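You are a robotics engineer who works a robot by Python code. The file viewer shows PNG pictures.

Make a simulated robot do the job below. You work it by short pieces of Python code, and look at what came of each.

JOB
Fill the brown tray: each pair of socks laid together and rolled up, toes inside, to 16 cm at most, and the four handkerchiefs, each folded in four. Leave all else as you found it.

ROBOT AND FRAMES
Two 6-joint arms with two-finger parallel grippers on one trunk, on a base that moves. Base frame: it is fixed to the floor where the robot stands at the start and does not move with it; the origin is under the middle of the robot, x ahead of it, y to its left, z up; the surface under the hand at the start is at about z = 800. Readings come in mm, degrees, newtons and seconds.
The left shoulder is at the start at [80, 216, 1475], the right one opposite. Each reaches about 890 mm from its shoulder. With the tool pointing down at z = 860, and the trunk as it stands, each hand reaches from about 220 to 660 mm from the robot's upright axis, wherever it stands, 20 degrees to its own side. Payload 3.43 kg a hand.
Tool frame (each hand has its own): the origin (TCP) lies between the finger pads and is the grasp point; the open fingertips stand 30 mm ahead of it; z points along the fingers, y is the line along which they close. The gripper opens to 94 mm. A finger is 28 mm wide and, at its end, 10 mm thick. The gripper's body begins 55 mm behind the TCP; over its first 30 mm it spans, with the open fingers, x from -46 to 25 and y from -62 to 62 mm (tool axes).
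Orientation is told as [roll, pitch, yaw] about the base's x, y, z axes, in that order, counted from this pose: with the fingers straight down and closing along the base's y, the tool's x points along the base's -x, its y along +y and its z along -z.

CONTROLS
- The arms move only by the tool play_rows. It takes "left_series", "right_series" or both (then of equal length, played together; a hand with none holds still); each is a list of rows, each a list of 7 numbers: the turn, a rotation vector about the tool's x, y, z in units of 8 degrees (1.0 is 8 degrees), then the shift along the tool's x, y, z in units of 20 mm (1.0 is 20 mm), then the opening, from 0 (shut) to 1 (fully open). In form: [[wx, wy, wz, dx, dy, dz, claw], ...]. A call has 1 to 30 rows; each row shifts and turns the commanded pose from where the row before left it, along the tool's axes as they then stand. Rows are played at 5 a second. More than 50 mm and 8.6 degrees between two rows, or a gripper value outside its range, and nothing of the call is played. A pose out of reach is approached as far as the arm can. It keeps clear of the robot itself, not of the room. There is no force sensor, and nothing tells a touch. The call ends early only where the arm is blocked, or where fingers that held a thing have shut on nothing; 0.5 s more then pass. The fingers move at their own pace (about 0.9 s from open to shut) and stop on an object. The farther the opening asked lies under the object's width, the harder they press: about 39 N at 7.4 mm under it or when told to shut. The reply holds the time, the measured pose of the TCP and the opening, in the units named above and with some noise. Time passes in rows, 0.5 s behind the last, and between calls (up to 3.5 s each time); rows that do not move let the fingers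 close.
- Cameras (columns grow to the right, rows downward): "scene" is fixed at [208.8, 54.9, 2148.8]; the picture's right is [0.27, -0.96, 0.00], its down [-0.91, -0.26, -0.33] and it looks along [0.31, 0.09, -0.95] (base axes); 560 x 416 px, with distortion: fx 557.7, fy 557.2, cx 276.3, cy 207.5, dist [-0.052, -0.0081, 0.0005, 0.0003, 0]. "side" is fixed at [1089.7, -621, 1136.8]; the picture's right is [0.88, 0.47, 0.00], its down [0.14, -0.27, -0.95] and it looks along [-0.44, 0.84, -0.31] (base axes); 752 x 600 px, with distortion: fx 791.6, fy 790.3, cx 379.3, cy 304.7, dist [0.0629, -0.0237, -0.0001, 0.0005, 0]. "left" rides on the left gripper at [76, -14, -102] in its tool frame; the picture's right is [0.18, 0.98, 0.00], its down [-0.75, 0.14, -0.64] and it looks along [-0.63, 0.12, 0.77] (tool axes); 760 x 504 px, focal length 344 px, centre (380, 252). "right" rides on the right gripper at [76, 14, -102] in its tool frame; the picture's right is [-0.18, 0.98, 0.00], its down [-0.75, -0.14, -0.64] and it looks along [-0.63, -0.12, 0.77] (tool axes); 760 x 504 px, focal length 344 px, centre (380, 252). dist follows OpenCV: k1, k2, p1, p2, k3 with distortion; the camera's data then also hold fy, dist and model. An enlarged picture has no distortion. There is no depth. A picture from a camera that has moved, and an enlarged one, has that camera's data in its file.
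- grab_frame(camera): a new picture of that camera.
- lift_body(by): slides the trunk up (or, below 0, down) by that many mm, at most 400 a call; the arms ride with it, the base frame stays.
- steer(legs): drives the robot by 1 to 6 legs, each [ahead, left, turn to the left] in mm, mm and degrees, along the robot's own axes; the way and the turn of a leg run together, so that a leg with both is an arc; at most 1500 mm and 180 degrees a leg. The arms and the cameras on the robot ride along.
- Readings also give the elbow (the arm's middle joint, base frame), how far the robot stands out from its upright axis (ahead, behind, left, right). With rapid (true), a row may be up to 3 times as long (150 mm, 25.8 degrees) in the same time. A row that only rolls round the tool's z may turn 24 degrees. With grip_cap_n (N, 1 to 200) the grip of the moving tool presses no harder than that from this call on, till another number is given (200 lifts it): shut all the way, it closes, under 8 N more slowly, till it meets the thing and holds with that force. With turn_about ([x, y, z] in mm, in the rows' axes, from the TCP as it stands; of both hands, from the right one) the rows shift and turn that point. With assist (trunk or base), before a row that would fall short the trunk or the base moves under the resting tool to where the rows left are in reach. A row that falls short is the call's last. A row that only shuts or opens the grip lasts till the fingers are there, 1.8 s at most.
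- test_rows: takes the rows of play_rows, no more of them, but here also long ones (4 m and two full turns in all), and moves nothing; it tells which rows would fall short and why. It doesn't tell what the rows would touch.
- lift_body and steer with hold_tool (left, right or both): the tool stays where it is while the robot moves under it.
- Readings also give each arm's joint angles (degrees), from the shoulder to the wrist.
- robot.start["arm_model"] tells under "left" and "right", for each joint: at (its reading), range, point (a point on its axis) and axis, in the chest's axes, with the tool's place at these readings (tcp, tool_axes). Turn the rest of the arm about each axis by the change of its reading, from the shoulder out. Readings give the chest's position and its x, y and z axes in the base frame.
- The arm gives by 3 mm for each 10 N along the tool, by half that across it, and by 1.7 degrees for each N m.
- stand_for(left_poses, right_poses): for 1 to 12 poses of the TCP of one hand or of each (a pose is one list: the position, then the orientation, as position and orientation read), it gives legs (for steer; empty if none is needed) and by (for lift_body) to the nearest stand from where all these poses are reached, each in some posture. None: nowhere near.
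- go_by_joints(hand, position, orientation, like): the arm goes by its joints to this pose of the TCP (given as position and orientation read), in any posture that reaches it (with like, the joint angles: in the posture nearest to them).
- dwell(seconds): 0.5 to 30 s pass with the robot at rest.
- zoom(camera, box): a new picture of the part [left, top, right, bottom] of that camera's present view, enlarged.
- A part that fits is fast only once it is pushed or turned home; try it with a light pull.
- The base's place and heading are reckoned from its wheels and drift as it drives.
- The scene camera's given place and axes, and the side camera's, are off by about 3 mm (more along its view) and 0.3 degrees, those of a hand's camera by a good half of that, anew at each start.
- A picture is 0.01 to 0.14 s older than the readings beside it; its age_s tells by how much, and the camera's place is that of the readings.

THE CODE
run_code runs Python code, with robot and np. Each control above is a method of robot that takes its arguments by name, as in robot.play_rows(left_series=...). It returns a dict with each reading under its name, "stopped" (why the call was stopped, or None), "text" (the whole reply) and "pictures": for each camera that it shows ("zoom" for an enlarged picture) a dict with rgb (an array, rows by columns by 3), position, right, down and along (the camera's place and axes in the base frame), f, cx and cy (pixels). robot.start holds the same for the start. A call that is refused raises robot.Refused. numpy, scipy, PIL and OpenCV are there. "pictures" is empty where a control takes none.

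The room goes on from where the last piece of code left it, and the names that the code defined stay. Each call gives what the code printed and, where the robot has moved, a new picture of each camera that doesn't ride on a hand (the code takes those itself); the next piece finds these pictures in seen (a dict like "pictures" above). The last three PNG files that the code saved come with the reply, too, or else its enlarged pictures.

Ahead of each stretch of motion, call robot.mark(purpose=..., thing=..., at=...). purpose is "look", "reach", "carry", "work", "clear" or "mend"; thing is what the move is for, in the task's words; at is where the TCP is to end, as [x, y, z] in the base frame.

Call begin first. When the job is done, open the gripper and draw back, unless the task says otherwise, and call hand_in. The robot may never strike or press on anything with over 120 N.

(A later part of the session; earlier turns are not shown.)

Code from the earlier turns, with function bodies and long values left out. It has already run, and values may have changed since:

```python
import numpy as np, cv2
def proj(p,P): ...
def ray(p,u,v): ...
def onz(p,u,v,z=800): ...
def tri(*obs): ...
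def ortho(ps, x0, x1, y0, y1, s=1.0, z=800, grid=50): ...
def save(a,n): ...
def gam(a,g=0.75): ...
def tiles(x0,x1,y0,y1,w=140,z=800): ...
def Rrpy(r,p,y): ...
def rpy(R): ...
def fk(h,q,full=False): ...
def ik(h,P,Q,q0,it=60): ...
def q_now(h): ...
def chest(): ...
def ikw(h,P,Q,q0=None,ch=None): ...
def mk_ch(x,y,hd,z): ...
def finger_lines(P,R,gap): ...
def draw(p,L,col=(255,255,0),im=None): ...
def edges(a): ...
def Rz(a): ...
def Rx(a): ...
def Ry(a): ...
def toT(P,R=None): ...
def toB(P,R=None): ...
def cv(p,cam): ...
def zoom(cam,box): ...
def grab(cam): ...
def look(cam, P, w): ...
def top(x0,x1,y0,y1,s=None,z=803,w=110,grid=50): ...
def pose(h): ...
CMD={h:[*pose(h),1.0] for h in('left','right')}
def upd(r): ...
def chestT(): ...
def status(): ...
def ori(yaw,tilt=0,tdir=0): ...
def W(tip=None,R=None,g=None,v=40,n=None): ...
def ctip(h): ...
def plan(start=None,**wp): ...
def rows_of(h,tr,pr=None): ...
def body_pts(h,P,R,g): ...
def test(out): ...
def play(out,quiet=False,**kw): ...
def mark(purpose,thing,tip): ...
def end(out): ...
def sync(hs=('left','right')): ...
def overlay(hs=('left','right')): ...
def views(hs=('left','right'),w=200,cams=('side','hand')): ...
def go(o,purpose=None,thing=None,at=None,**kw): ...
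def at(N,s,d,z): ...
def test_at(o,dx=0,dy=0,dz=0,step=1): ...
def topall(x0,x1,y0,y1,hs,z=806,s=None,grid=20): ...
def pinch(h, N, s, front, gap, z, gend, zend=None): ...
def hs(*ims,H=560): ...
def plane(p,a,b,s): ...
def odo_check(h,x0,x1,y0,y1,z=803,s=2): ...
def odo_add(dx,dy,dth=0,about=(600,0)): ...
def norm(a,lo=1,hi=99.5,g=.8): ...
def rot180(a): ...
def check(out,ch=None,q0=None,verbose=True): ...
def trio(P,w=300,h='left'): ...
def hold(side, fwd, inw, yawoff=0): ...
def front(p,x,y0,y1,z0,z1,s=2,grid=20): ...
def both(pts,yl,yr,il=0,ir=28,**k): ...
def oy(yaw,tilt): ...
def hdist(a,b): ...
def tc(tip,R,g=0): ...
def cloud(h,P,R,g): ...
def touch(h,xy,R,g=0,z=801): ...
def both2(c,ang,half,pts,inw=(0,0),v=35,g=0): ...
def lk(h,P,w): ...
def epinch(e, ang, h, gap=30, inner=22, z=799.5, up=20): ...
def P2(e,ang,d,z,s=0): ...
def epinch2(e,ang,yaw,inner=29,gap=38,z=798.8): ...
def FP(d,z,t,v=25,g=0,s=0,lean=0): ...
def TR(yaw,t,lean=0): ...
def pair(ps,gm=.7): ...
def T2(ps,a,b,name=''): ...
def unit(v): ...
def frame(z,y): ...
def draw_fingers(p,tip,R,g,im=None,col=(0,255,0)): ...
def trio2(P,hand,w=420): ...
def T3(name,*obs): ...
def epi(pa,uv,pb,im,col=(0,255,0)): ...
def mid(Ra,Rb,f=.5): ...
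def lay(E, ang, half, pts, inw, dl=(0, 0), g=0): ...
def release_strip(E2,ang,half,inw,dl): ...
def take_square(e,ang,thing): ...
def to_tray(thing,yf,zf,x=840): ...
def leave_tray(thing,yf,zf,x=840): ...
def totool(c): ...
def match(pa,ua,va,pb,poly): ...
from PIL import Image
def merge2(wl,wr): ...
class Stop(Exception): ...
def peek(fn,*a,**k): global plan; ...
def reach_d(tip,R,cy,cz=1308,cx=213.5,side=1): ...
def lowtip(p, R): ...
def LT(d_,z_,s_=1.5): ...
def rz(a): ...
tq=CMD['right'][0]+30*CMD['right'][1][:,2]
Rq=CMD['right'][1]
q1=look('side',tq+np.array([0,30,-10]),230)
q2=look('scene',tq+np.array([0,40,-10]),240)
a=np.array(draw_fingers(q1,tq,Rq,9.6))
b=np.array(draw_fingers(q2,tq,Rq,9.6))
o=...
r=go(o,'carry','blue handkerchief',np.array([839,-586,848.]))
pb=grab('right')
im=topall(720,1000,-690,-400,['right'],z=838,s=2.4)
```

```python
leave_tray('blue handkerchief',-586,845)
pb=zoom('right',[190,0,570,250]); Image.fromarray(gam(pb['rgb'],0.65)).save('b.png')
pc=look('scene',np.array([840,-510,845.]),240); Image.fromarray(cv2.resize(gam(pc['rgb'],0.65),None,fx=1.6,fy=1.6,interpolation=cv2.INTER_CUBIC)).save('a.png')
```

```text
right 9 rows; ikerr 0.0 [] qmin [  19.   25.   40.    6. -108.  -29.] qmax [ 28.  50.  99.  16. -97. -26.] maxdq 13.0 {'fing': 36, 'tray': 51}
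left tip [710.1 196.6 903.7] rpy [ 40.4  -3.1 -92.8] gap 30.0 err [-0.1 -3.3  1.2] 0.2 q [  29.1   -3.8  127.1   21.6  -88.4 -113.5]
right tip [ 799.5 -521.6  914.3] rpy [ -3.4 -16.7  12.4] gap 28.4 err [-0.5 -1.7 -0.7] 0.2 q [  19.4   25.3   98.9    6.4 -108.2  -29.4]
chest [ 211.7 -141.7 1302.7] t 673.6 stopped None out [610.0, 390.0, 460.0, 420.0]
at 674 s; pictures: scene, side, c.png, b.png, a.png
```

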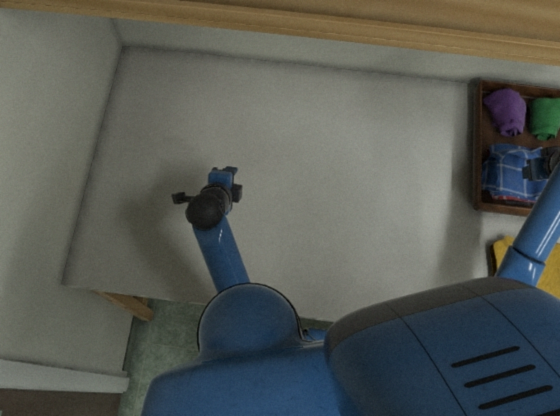

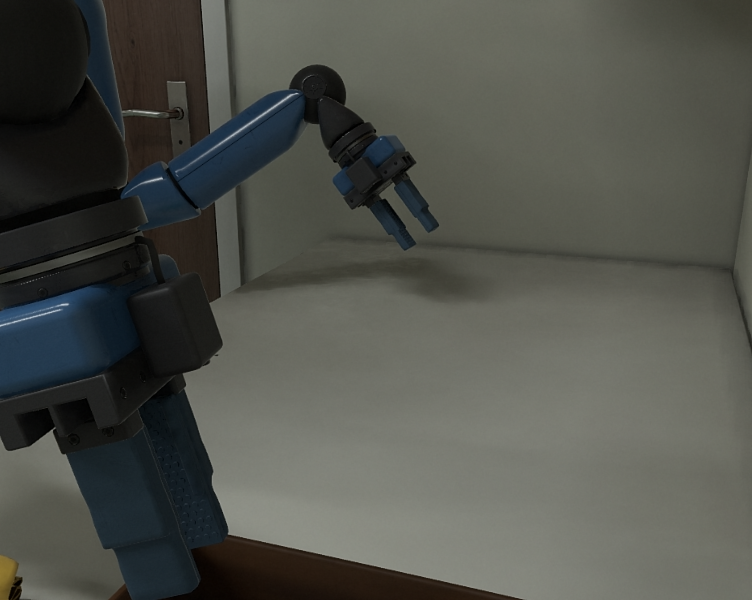

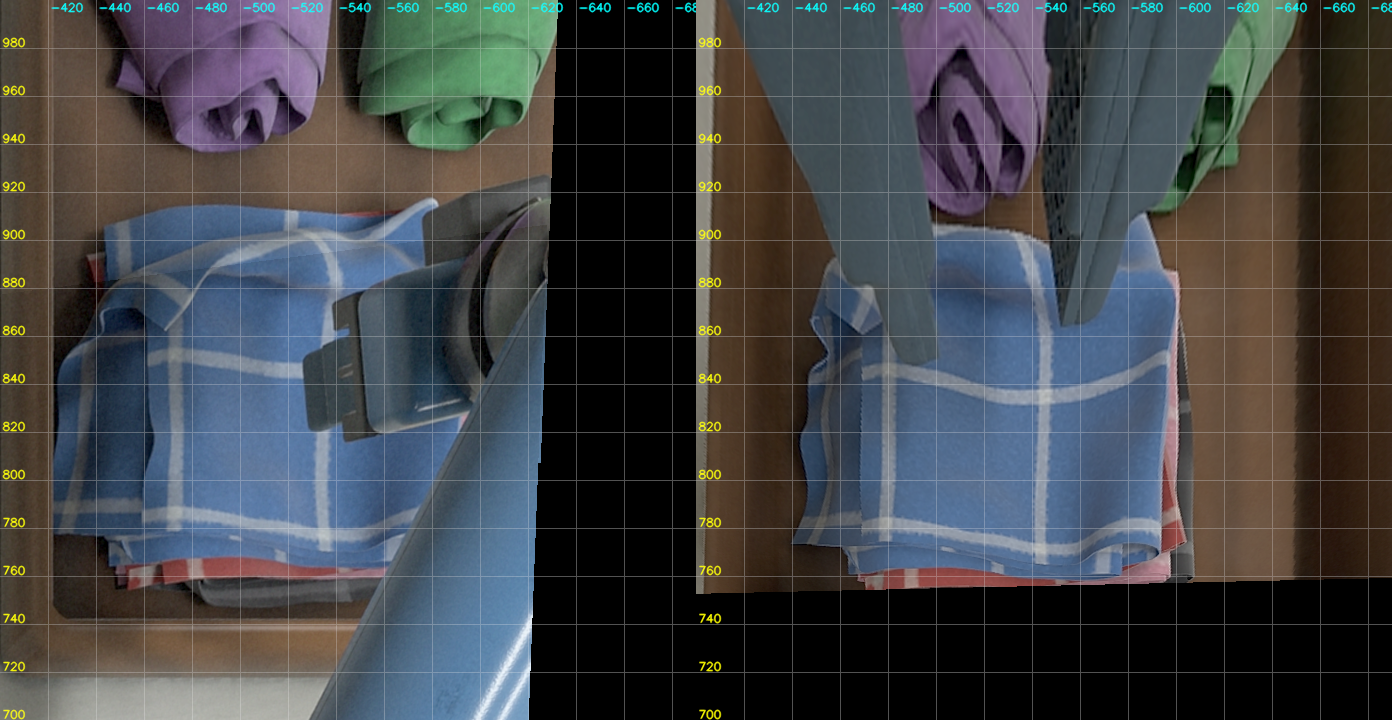

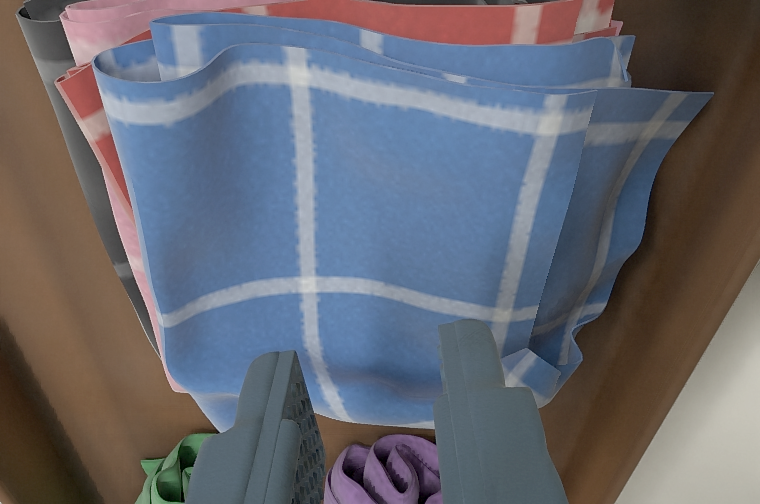

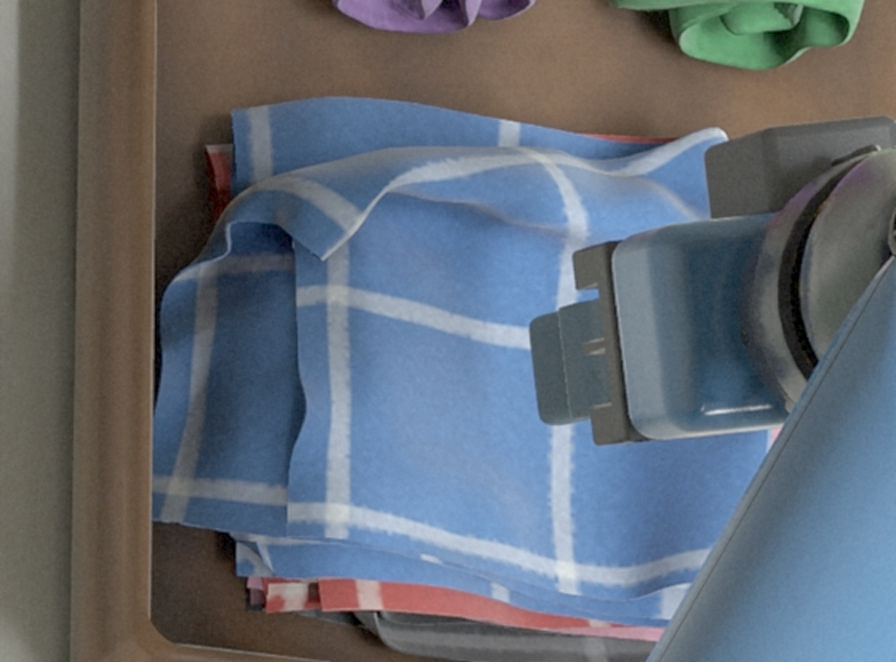

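```python
pb=zoom('right',[400,120,520,230]); Image.fromarray(gam(pb['rgb'],0.6)).save('b.png')
pc=look('scene',np.array([880,-465,855.]),110); Image.fromarray(cv2.resize(gam(pc['rgb'],0.6),None,fx=1.5,fy=1.5,interpolation=cv2.INTER_CUBIC)).save('a.png')
pl=grab('left'); print(proj(pl,np.array([880,-465,855.])))
ps2=grab('side'); print(proj(ps2,np.array([880,-465,860.])))
```

```text
(array([369.69, 419.89]), np.float64(722.3929021833117))
(array([383.58, 632.15]), np.float64(396.32594384067954))
at 674 s; pictures: b.png, a.png
```

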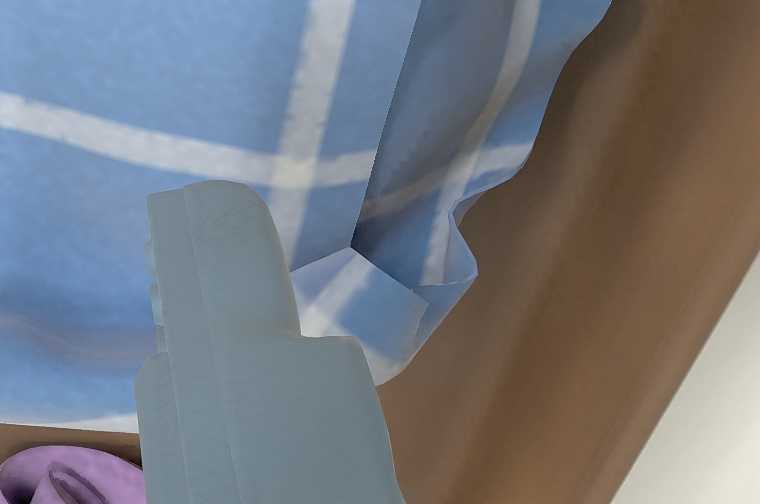

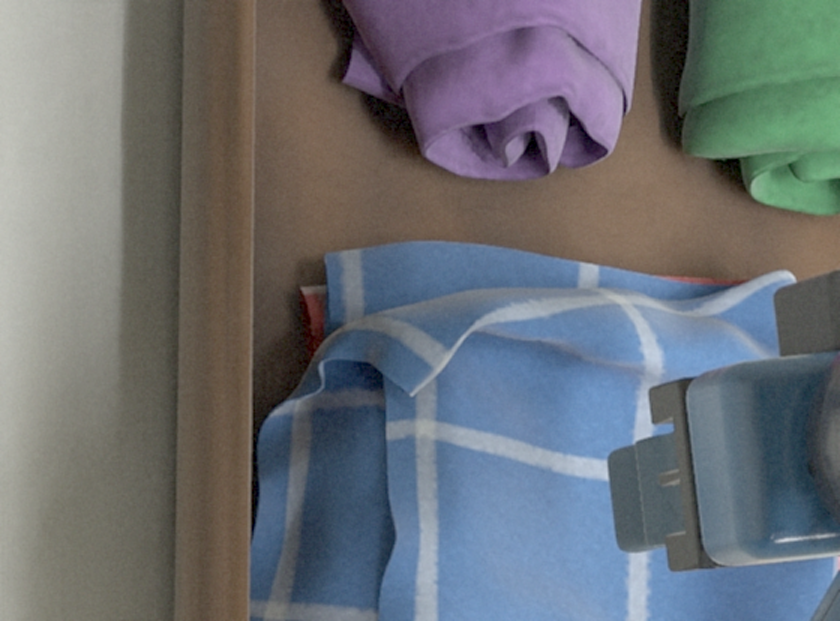

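```python
k=1.5
T3('tip',(pb,350,246),(pc,412/k,395/k))
T3('flap stripe x',(pb,312,310),(pc,438/k,357/k))
T3('flap left root',(pb,415,292),(pc,365/k,361/k))
T3('outer stripe crossing',(pb,295,173),(pc,426/k,430/k))
T3('outer edge at stripe',(pb,373,160),(pc,387/k,430/k))
T3('inner edge at stripe',(pb,530,152),(pc,272/k,411/k))
T3('inner wave',(pb,477,272),(pc,323/k,362/k))
pb0=zoom('right',[190,0,570,250]); pc0=look('scene',np.array([840,-510,845.]),240); k=1.6
T3('inner corner',(pb0,714,93),(pc0,152/k,521/k))
T3('outer corner',(pb0,595,91),(pc0,287/k,534/k))
T3('bottom corner',(pb0,635,37),(pc0,238/k,575/k))
T3('outer mid crossing',(pb0,307,285),(pc0,563/k,341/k))
```

```text
tip [ 862.  -469.   836.5] [0.7 0.7]
flap stripe x [ 872.2 -474.1  841.5] [1.5 1.5]
flap left root [ 872.3 -455.9  835.5] [0.2 0.2]
outer stripe crossing [ 856.7 -477.3  825.8] [0.4 0.4]
outer edge at stripe [ 854.9 -465.6  825.4] [0.9 0.9]
inner edge at stripe [ 863.  -436.1  813. ] [0.7 0.7]
inner wave [ 872.6 -445.1  830.8] [0.4 0.4]
inner corner [ 784.8 -429.2  816. ] [1.3 1.3]
outer corner [ 782.8 -464.5  821.6] [1.7 1.7]
bottom corner [ 773.1 -454.7  812. ] [1.5 1.5]
outer mid crossing [ 861.2 -549.1  805.2] [0.1 0.1]
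at 674 s; pictures: 1703_zoom.png, 1704_zoom.png
```

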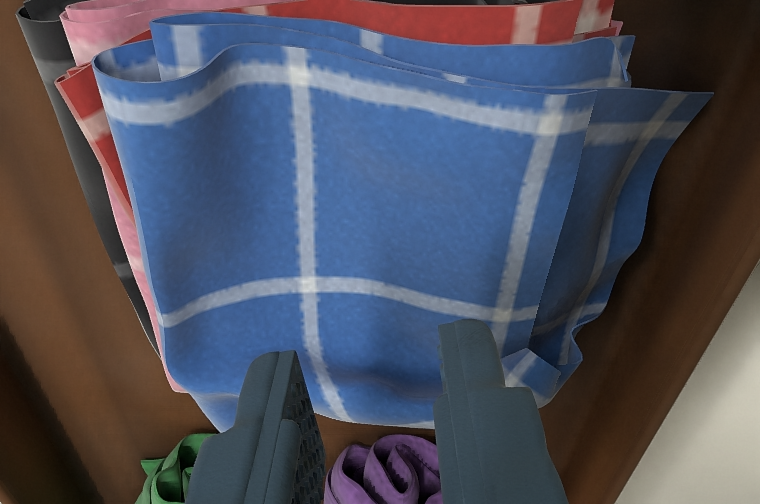

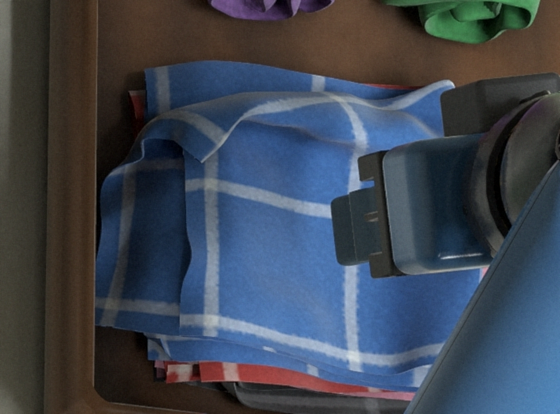

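```python
pbA=zoom('right',[380,100,560,230]); Image.fromarray(gam(pbA['rgb'],0.6)).save('a.png')
Rt=ori(-65,7,15)
o=plan(right=[W((838,-492,905),mid(CMD['right'][1],Rt),32,v=30),W((872,-466,880),Rt,36,v=26)])
check(o)
r=go(o,'mend','blue handkerchief',np.array([872,-462,832.]))
pbB=zoom('right',[230,40,530,260]); Image.fromarray(gam(pbB['rgb'],0.6)).save('b.png')
pbF=grab('right'); Image.fromarray(gam(pbF['rgb'],0.6)).save('c.png')
```

```text
right 10 rows; ikerr 0.0 [] qmin [  11.   27.   70.    2. -108.  -21.] qmax [  18.   39.   97.    5. -103.   54.] maxdq 9.0 {'fing': 76, 'tray': 37}
right 10 rows; ikerr 0.0 [] qmin [  11.   27.   70.    2. -108.  -21.] qmax [  18.   39.   97.    5. -103.   54.] maxdq 9.0 {'fing': 76, 'tray': 37}
left tip [710.3 196.6 903.5] rpy [ 40.3  -3.1 -92.8] gap 30.0 err [ 0.2 -3.4  1. ] 0.2 q [  29.1   -3.8  127.1   21.6  -88.4 -113.5]
right tip [ 872.  -467.5  878.5] rpy [  6.8  -1.2 -64.9] gap 35.6 err [ 0.1 -1.5 -1.5] 0.2 q [  10.9   38.8   70.2    3.2 -102.8   53.9]
chest [ 212.1 -141.7 1302.7] t 676.0 stopped None out [710.0, 390.0, 460.0, 380.0]
at 676 s; pictures: scene, side, a.png, b.png, c.png
```

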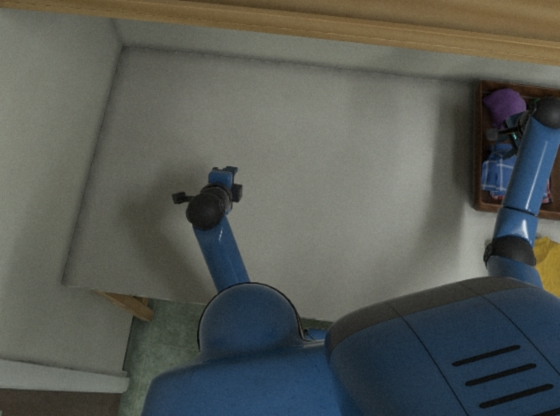

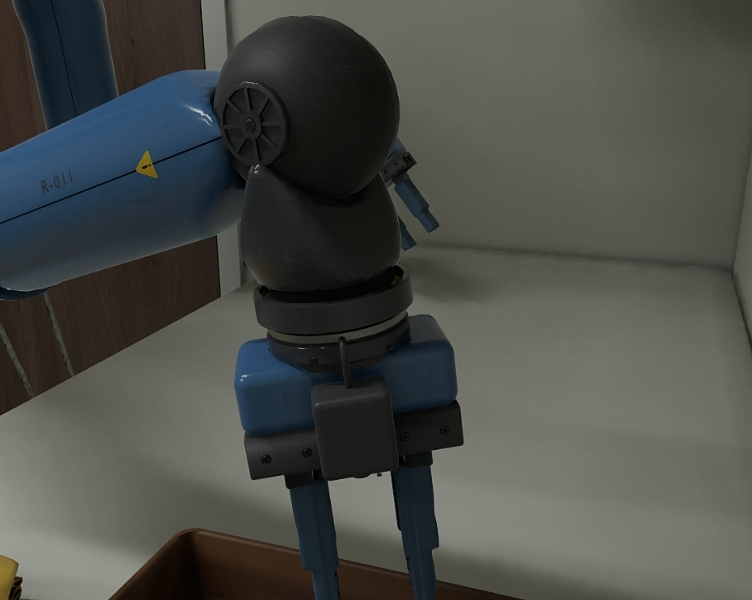

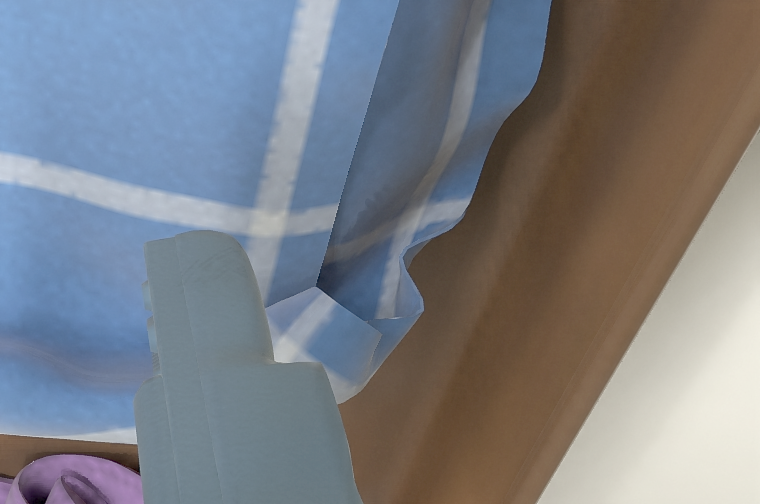

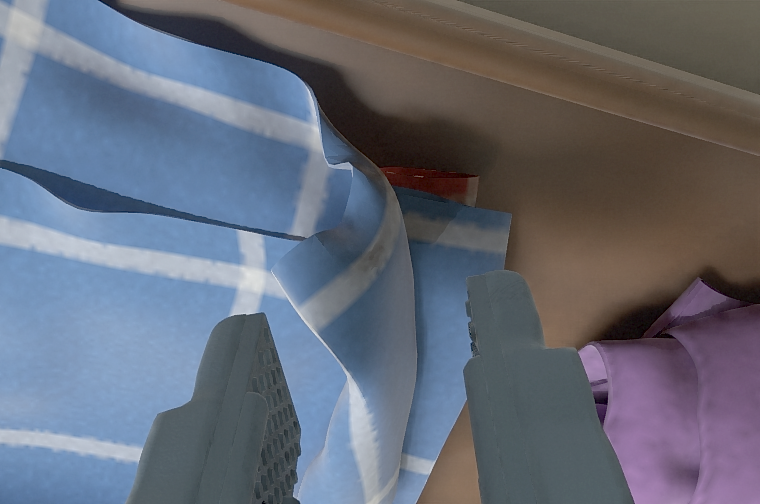

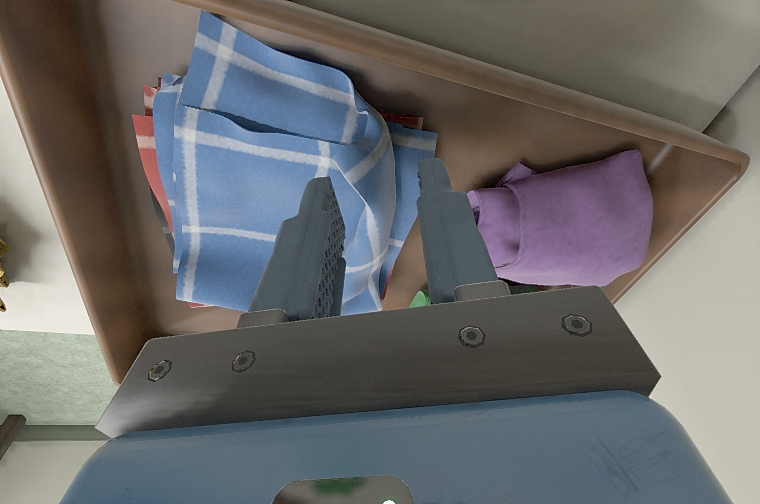

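```python
T3('tip',(pbA,316,286),(pbB,271,271))
T3('flap stripe x',(pbA,281,345),(pbB,310,320))
T3('flap left root',(pbA,368,321),(pbB,313,237))
T3('outer stripe crossing',(pbA,267,223),(pbB,250,281))
T3('outer edge at stripe',(pbA,337,217),(pbB,250,231))
T3('inner edge at stripe',(pbA,466,205),(pbB,320,137))
T3('inner wave',(pbA,423,310),(pbB,352,165))
T3('outer mid crossing',(pb0,307,285),(pbF,280,238))
T3('outer corner',(pb0,595,91),(pbF,186,106))
T3('inner corner',(pb0,714,93),(pbF,203,10))
T3('bottom corner',(pb0,635,37),(pbF,165,77))
k=1.5
T3('bottom far corner',(pc,325/k,254/k),(pbB,512,213))
T3('red far corner',(pc,300/k,287/k),(pbB,479,176))
T3('tip scene',(pc,412/k,395/k),(pbB,271,271))
crest=[(380,170),(398,205),(410,260),(416,330),(414,390),(403,440)]
for uv in crest: print(uv,np.round(onz(pbB,*uv,850),1))
```

```text
tip [ 851.9 -471.3  845.8] [0.5 0.5]
flap stripe x [ 861.  -477.2  852.3] [0.5 0.5]
flap left root [ 859.  -461.   847.4] [0.2 0.2]
outer stripe crossing [ 848.4 -479.6  834.3] [0.2 0.2]
outer edge at stripe [ 846.6 -467.5  834.5] [0.2 0.2]
inner edge at stripe [ 856.1 -443.7  824.1] [4.1 4.1]
inner wave [ 865.4 -447.7  837.8] [0.3 0.3]
outer mid crossing [ 832.6 -541.5  833.2] [6. 6.]
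outer corner [ 779.3 -466.5  825.9] [0.7 0.7]
inner corner [ 785.7 -427.2  811.2] [0.1 0.1]
bottom corner [ 769.  -457.5  818.8] [0.4 0.4]
bottom far corner [ 903.9 -446.4  838.3] [3.4 3.4]
red far corner [ 897.9 -443.4  826.4] [3.6 3.6]
tip scene [ 849.6 -460.8  864.1] [1.7 1.7]
(380, 170) [ 868.8 -443.6  850. ]
(398, 205) [ 874.3 -449.6  850. ]
(410, 260) [ 880.  -460.6  850. ]
(416, 330) [ 886.  -476.6  850. ]
(414, 390) [ 890.1 -492.4  850. ]
(403, 440) [ 891.5 -507.5  850. ]
at 676 s; pictures: none, as the robot has not moved
```

```python
for uv in [(400,62),(560,108),(759,168),(400,45),(759,150)]: print(uv,np.round(onz(pbB,*uv,848),1))
im=topall(800,980,-540,-400,['right'],z=848,s=4); Image.fromarray(im).save('c.png')
az=20.0; Rt=ori(az-90,8,az)
tip0=(852.0,-472.5)
def SW(a,b,zA,s_=0):  # pads at a and b along the sweep from the flap's tip; near finger's tip at height zA
    return W(P2(tip0,az,(a+b)/2,zA+(b-a)/2*np.sin(np.radians(8))+1.5,s_),Rt,b-a)
ws=[SW(-6,44,858),SW(-6,44,839),SW(10,44,839),SW(24,46,839.5)]
for w,v_ in zip(ws,(16,10,8,8)): w['v']=v_; print(np.round(w['tip'],1),w['g'])
o=plan(right=ws); check(o)
```

```text
(400, 62) [ 868.  -424.3  848. ]
(560, 108) [ 901.3 -424.9  848. ]
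(759, 168) [ 948.9 -426.4  848. ]
(400, 45) [ 867.2 -421.6  848. ]
(759, 150) [ 946.8 -423.1  848. ]
[ 869.9 -466.   863. ] 50
[ 869.9 -466.   844. ] 50
[ 877.4 -463.3  842.9] 34
[ 884.9 -460.5  842.5] 22
right 5 rows; ikerr 0.0 [] qmin [  10.   37.   62.    4. -101.   59.] qmax [ 11.  39.  70.   4. -95.  59.] maxdq 3.0 {'fing': 39, 'tray': 17}
at 676 s; pictures: c.png
```

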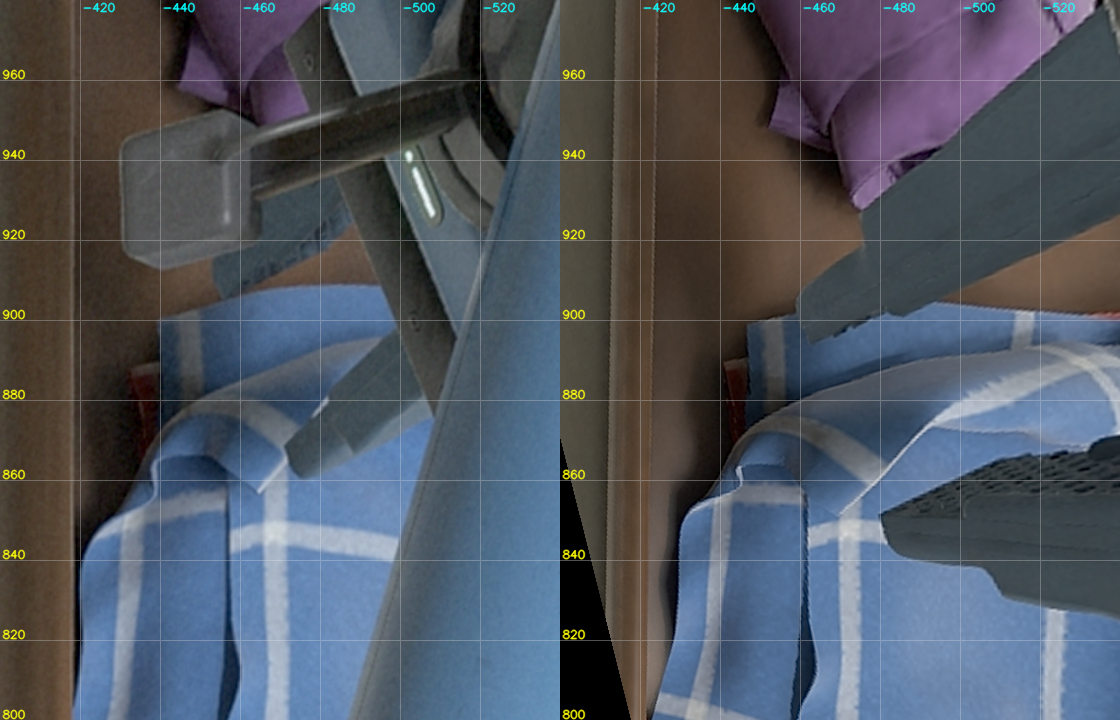

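```python
for w,n_ in zip(ws,(3,2,3,3)): w['n']=n_
o=plan(right=ws)
r=go(o,'mend','blue handkerchief')
pbB=zoom('right',[260,70,500,250]); Image.fromarray(gam(pbB['rgb'],0.6)).save('b.png')
pbF=grab('right'); Image.fromarray(gam(pbF['rgb'],0.6)).save('c.png')
```

```text
right 11 rows; ikerr 0.0 [] qmin [  10.   37.   62.    4. -102.   56.] qmax [ 11.  39.  71.   4. -95.  59.] maxdq 2.0 {'fing': 38, 'tray': 17}
left tip [710.2 196.6 903.7] rpy [ 40.4  -3.1 -92.8] gap 30.0 err [ 0.  -3.3  1.2] 0.2 q [  29.1   -3.8  127.1   21.6  -88.4 -113.5]
right tip [ 884.7 -461.4  841.5] rpy [  8.    0.3 -69.9] gap 22.4 err [-0.2 -1.  -1. ] 0.3 q [ 10.6  39.5  62.1   4.4 -94.9  59. ]
chest [ 211.8 -141.8 1302.7] t 678.6 stopped None out [720.0, 390.0, 460.0, 380.0]
at 679 s; pictures: scene, side, b.png, c.png
```

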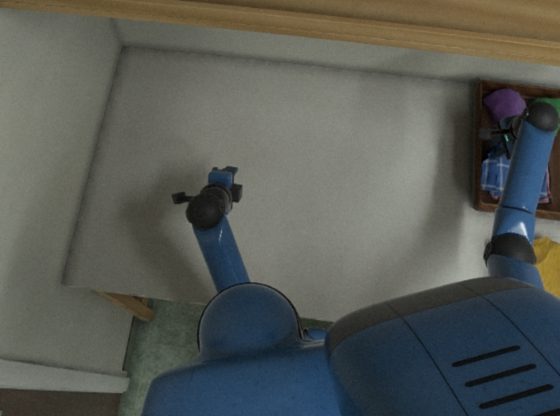

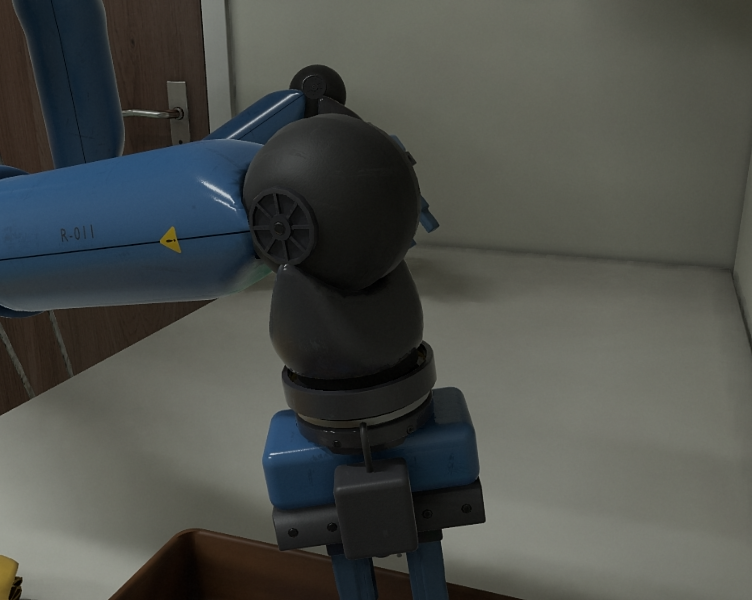

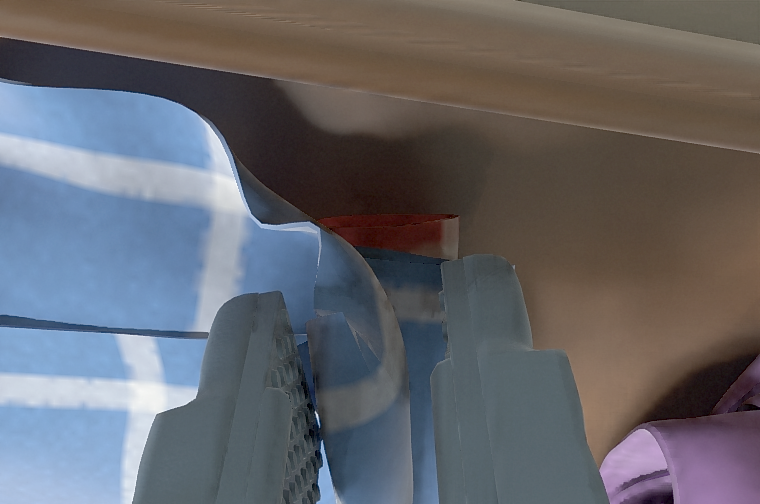

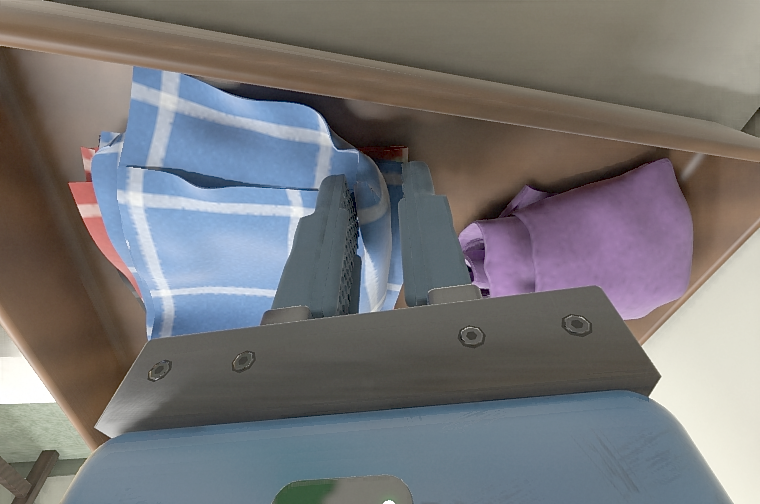

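```python
ws=[SW(25.5,47.5,847),SW(29,51,855)]
for w in ws: w['n']=2
o=plan(right=ws)
r=go(o,'mend','blue handkerchief')
pbB=zoom('right',[260,70,500,250]); Image.fromarray(gam(pbB['rgb'],0.6)).save('b.png')
pc=look('scene',np.array([880,-465,855.]),110); Image.fromarray(cv2.resize(gam(pc['rgb'],0.6),None,fx=1.5,fy=1.5,interpolation=cv2.INTER_CUBIC)).save('a.png')
```

```text
right 4 rows; ikerr 0.0 [] qmin [ 10.  40.  63.   4. -97.  59.] qmax [ 10.  41.  63.   4. -95.  60.] maxdq 0.0 {'fing': 43, 'tray': 16}
left tip [710.2 196.6 903.6] rpy [ 40.4  -3.1 -92.8] gap 30.0 err [ 0.  -3.3  1.1] 0.2 q [  29.1   -3.8  127.1   21.6  -88.4 -113.5]
right tip [ 889.8 -460.   857.4] rpy [  8.    0.3 -69.9] gap 22.4 err [ 0.3 -1.4 -0.6] 0.3 q [ 10.3  40.8  62.6   4.4 -96.7  59.4]
chest [ 211.8 -141.7 1302.7] t 679.9 stopped None out [730.0, 390.0, 460.0, 380.0]
at 680 s; pictures: scene, side, b.png, a.png
```

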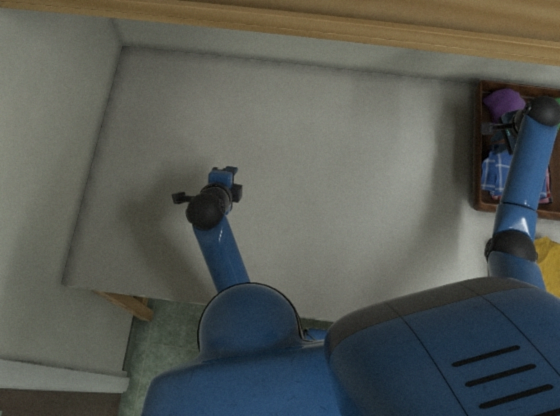

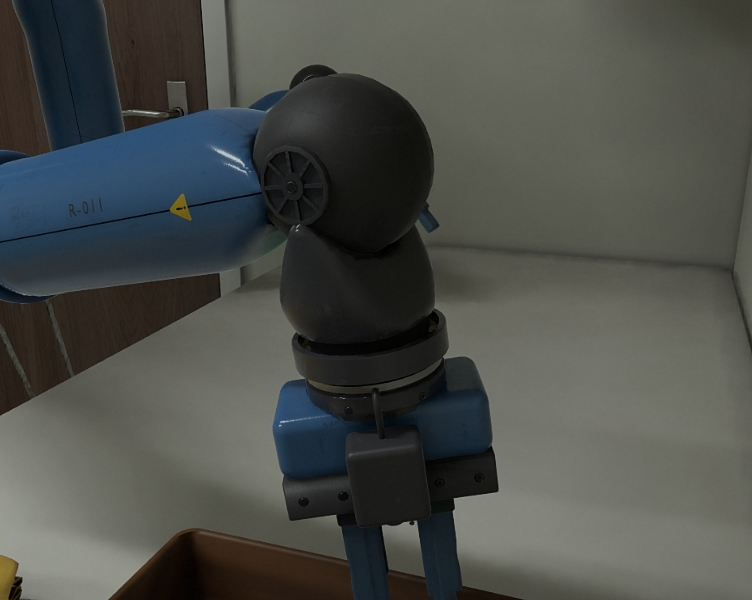

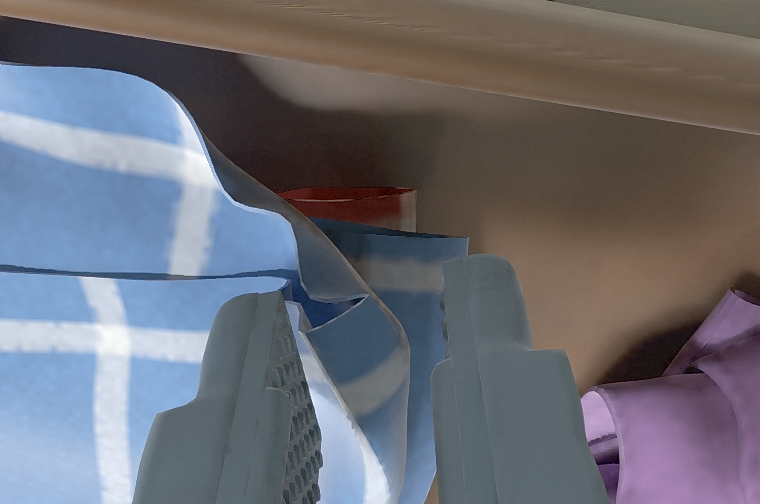

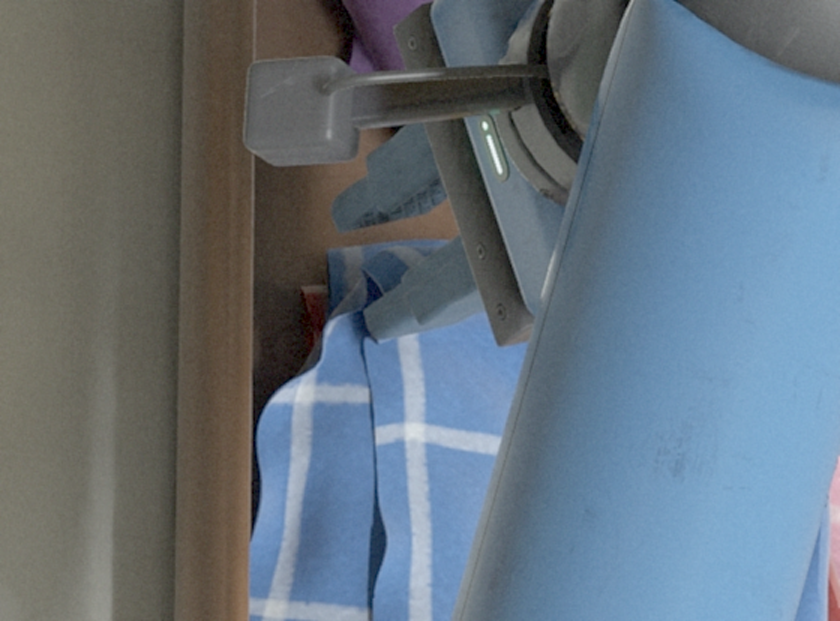

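```python
ws=[SW(36,56,861)]
for w in ws: w['n']=2
o=plan(right=ws)
r=go(o,'mend','blue handkerchief')
pbB2=zoom('right',[260,70,500,250]); Image.fromarray(gam(pbB2['rgb'],0.6)).save('b.png')
pc=look('scene',np.array([880,-465,855.]),110); Image.fromarray(cv2.resize(gam(pc['rgb'],0.6),None,fx=1.5,fy=1.5,interpolation=cv2.INTER_CUBIC)).save('a.png')
```

```text
right 2 rows; ikerr 0.0 [] qmin [ 10.  41.  62.   4. -97.  60.] qmax [ 10.  42.  62.   4. -97.  60.] maxdq 1.0 {'fing': 58, 'tray': 20}
left tip [710.2 196.5 903.7] rpy [ 40.4  -3.1 -92.8] gap 30.0 err [-0.  -3.4  1.2] 0.2 q [  29.1   -3.8  127.1   21.6  -88.4 -113.5]
right tip [ 895.4 -458.2  862.8] rpy [  8.    0.3 -69.9] gap 19.5 err [ 0.2 -1.6 -1.1] 0.3 q [ 10.   42.   61.3   4.4 -96.6  59.7]
chest [ 211.8 -141.8 1302.7] t 680.9 stopped None out [730.0, 390.0, 460.0, 380.0]
at 681 s; pictures: scene, side, b.png, a.png
```

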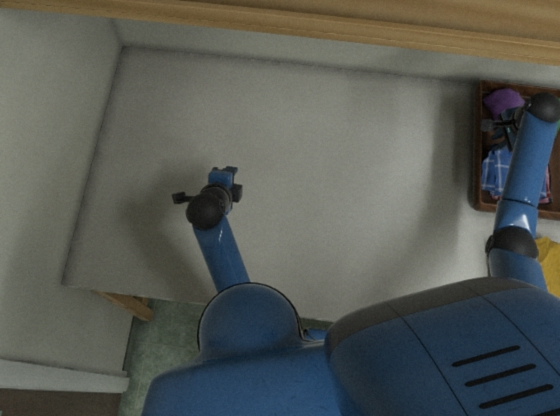

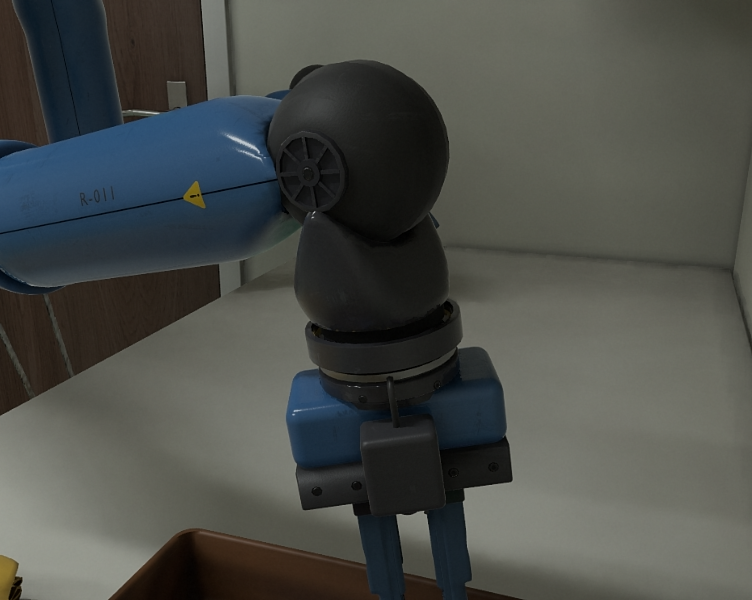

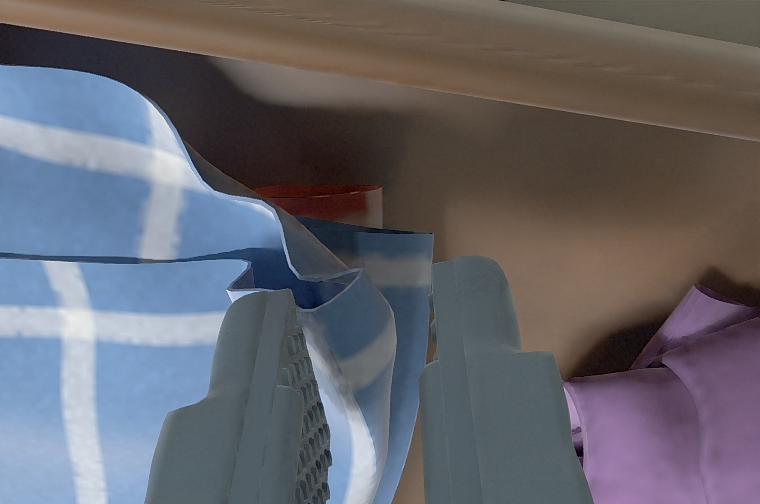

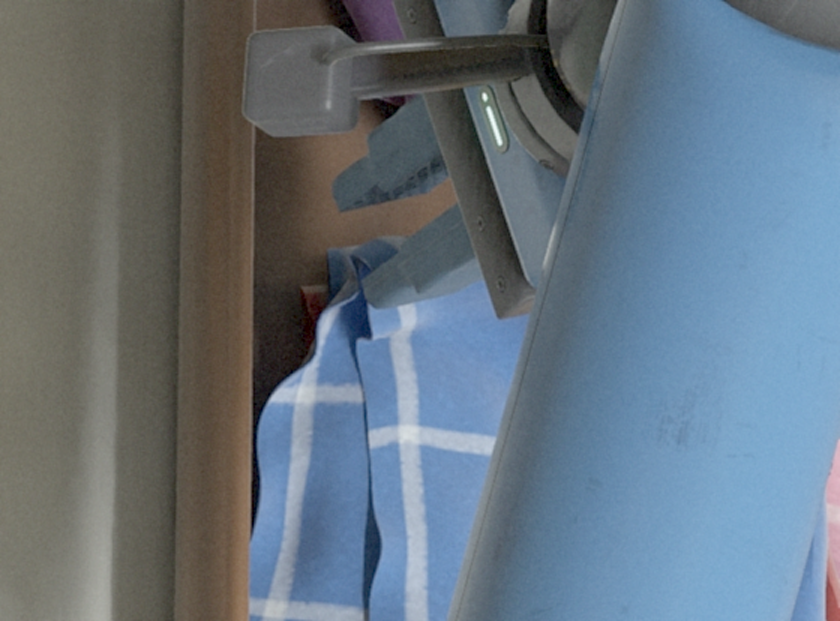

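```python
ws=[SW(33,53,854),SW(37,45,853.5),SW(40,40,853.5),SW(40,40,853.5)]
for w,n_ in zip(ws,(2,2,1,2)): w['n']=n_
o=plan(right=ws)
r=go(o,'mend','blue handkerchief')
pbB2=zoom('right',[260,70,500,250]); Image.fromarray(gam(pbB2['rgb'],0.6)).save('b.png')
pc=look('scene',np.array([880,-465,855.]),110); Image.fromarray(cv2.resize(gam(pc['rgb'],0.6),None,fx=1.5,fy=1.5,interpolation=cv2.INTER_CUBIC)).save('a.png')
```

```text
right 7 rows; ikerr 0.0 [] qmin [ 10.  41.  62.   4. -96.  60.] qmax [ 10.  41.  63.   4. -96.  60.] maxdq 0.0 {'fing': 53, 'tray': 17}
left tip [710.2 196.5 903.7] rpy [ 40.4  -3.1 -92.8] gap 30.0 err [-0.  -3.4  1.2] 0.2 q [  29.1   -3.8  127.1   21.6  -88.4 -113.5]
right tip [ 888.9 -460.   854.2] rpy [  8.    0.3 -69.8] gap 1.7 err [-0.6 -1.3 -0.8] 0.4 q [ 10.3  40.6  62.3   4.4 -96.3  59.3]
chest [ 211.7 -141.7 1302.7] t 682.4 stopped None out [720.0, 390.0, 460.0, 380.0]
at 682 s; pictures: scene, side, b.png, a.png
```

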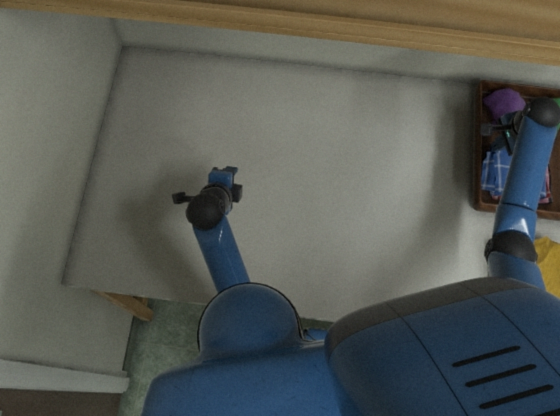

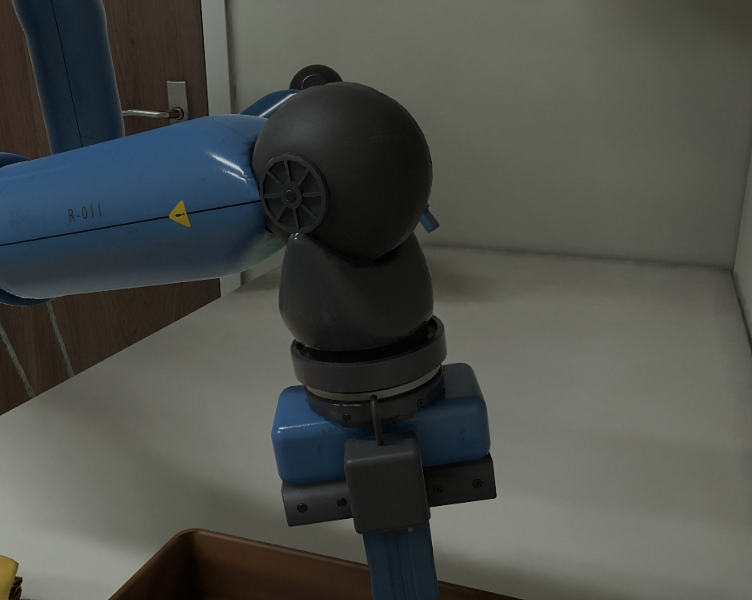

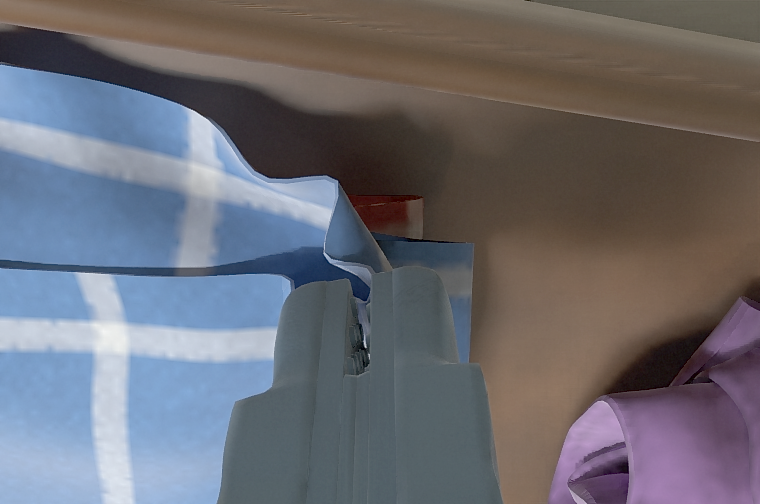

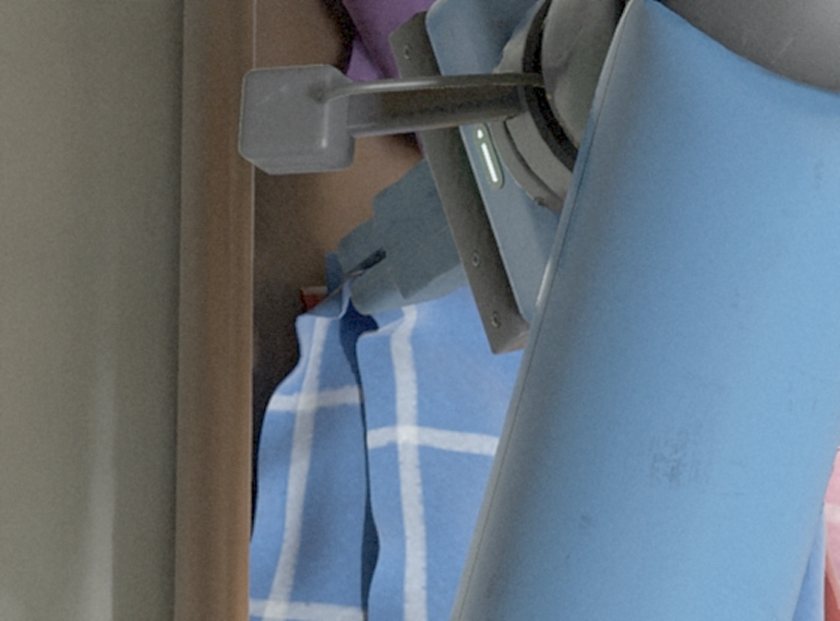

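```python
Rt2=ori(-72,3,20)
o=plan(right=[W((900,-454,855),Rt,0,v=7),W((908,-443,853),Rt2,0,v=7)])
check(o)
r=go(o,'mend','blue handkerchief')
pbF=grab('right'); Image.fromarray(gam(pbF['rgb'],0.6)).save('b.png')
im=topall(740,950,-620,-400,['right'],z=832,s=3.2); Image.fromarray(im).save('c.png')
```

```text
right 4 rows; ikerr 0.0 [] qmin [  7.  42.  48.   1. -95.  60.] qmax [ 10.  48.  60.   4. -94.  64.] maxdq 5.0 {'fing': 52, 'tray': 4}
right 4 rows; ikerr 0.0 [] qmin [  7.  42.  48.   1. -95.  60.] qmax [ 10.  48.  60.   4. -94.  64.] maxdq 5.0 {'fing': 52, 'tray': 4}
left tip [710.4 196.7 903.5] rpy [ 40.3  -3.1 -92.7] gap 30.0 err [ 0.2 -3.3  1. ] 0.2 q [  29.1   -3.8  127.2   21.6  -88.4 -113.5]
right tip [ 907.9 -444.2  852.6] rpy [  3.    0.1 -71.7] gap 1.7 err [-0.1 -1.2 -0.4] 0.3 q [  7.5  48.2  48.2   1.5 -93.8  63.5]
chest [ 212.2 -141.5 1302.7] t 683.6 stopped None out [750.0, 390.0, 460.0, 380.0]
at 684 s; pictures: scene, side, b.png, c.png
```

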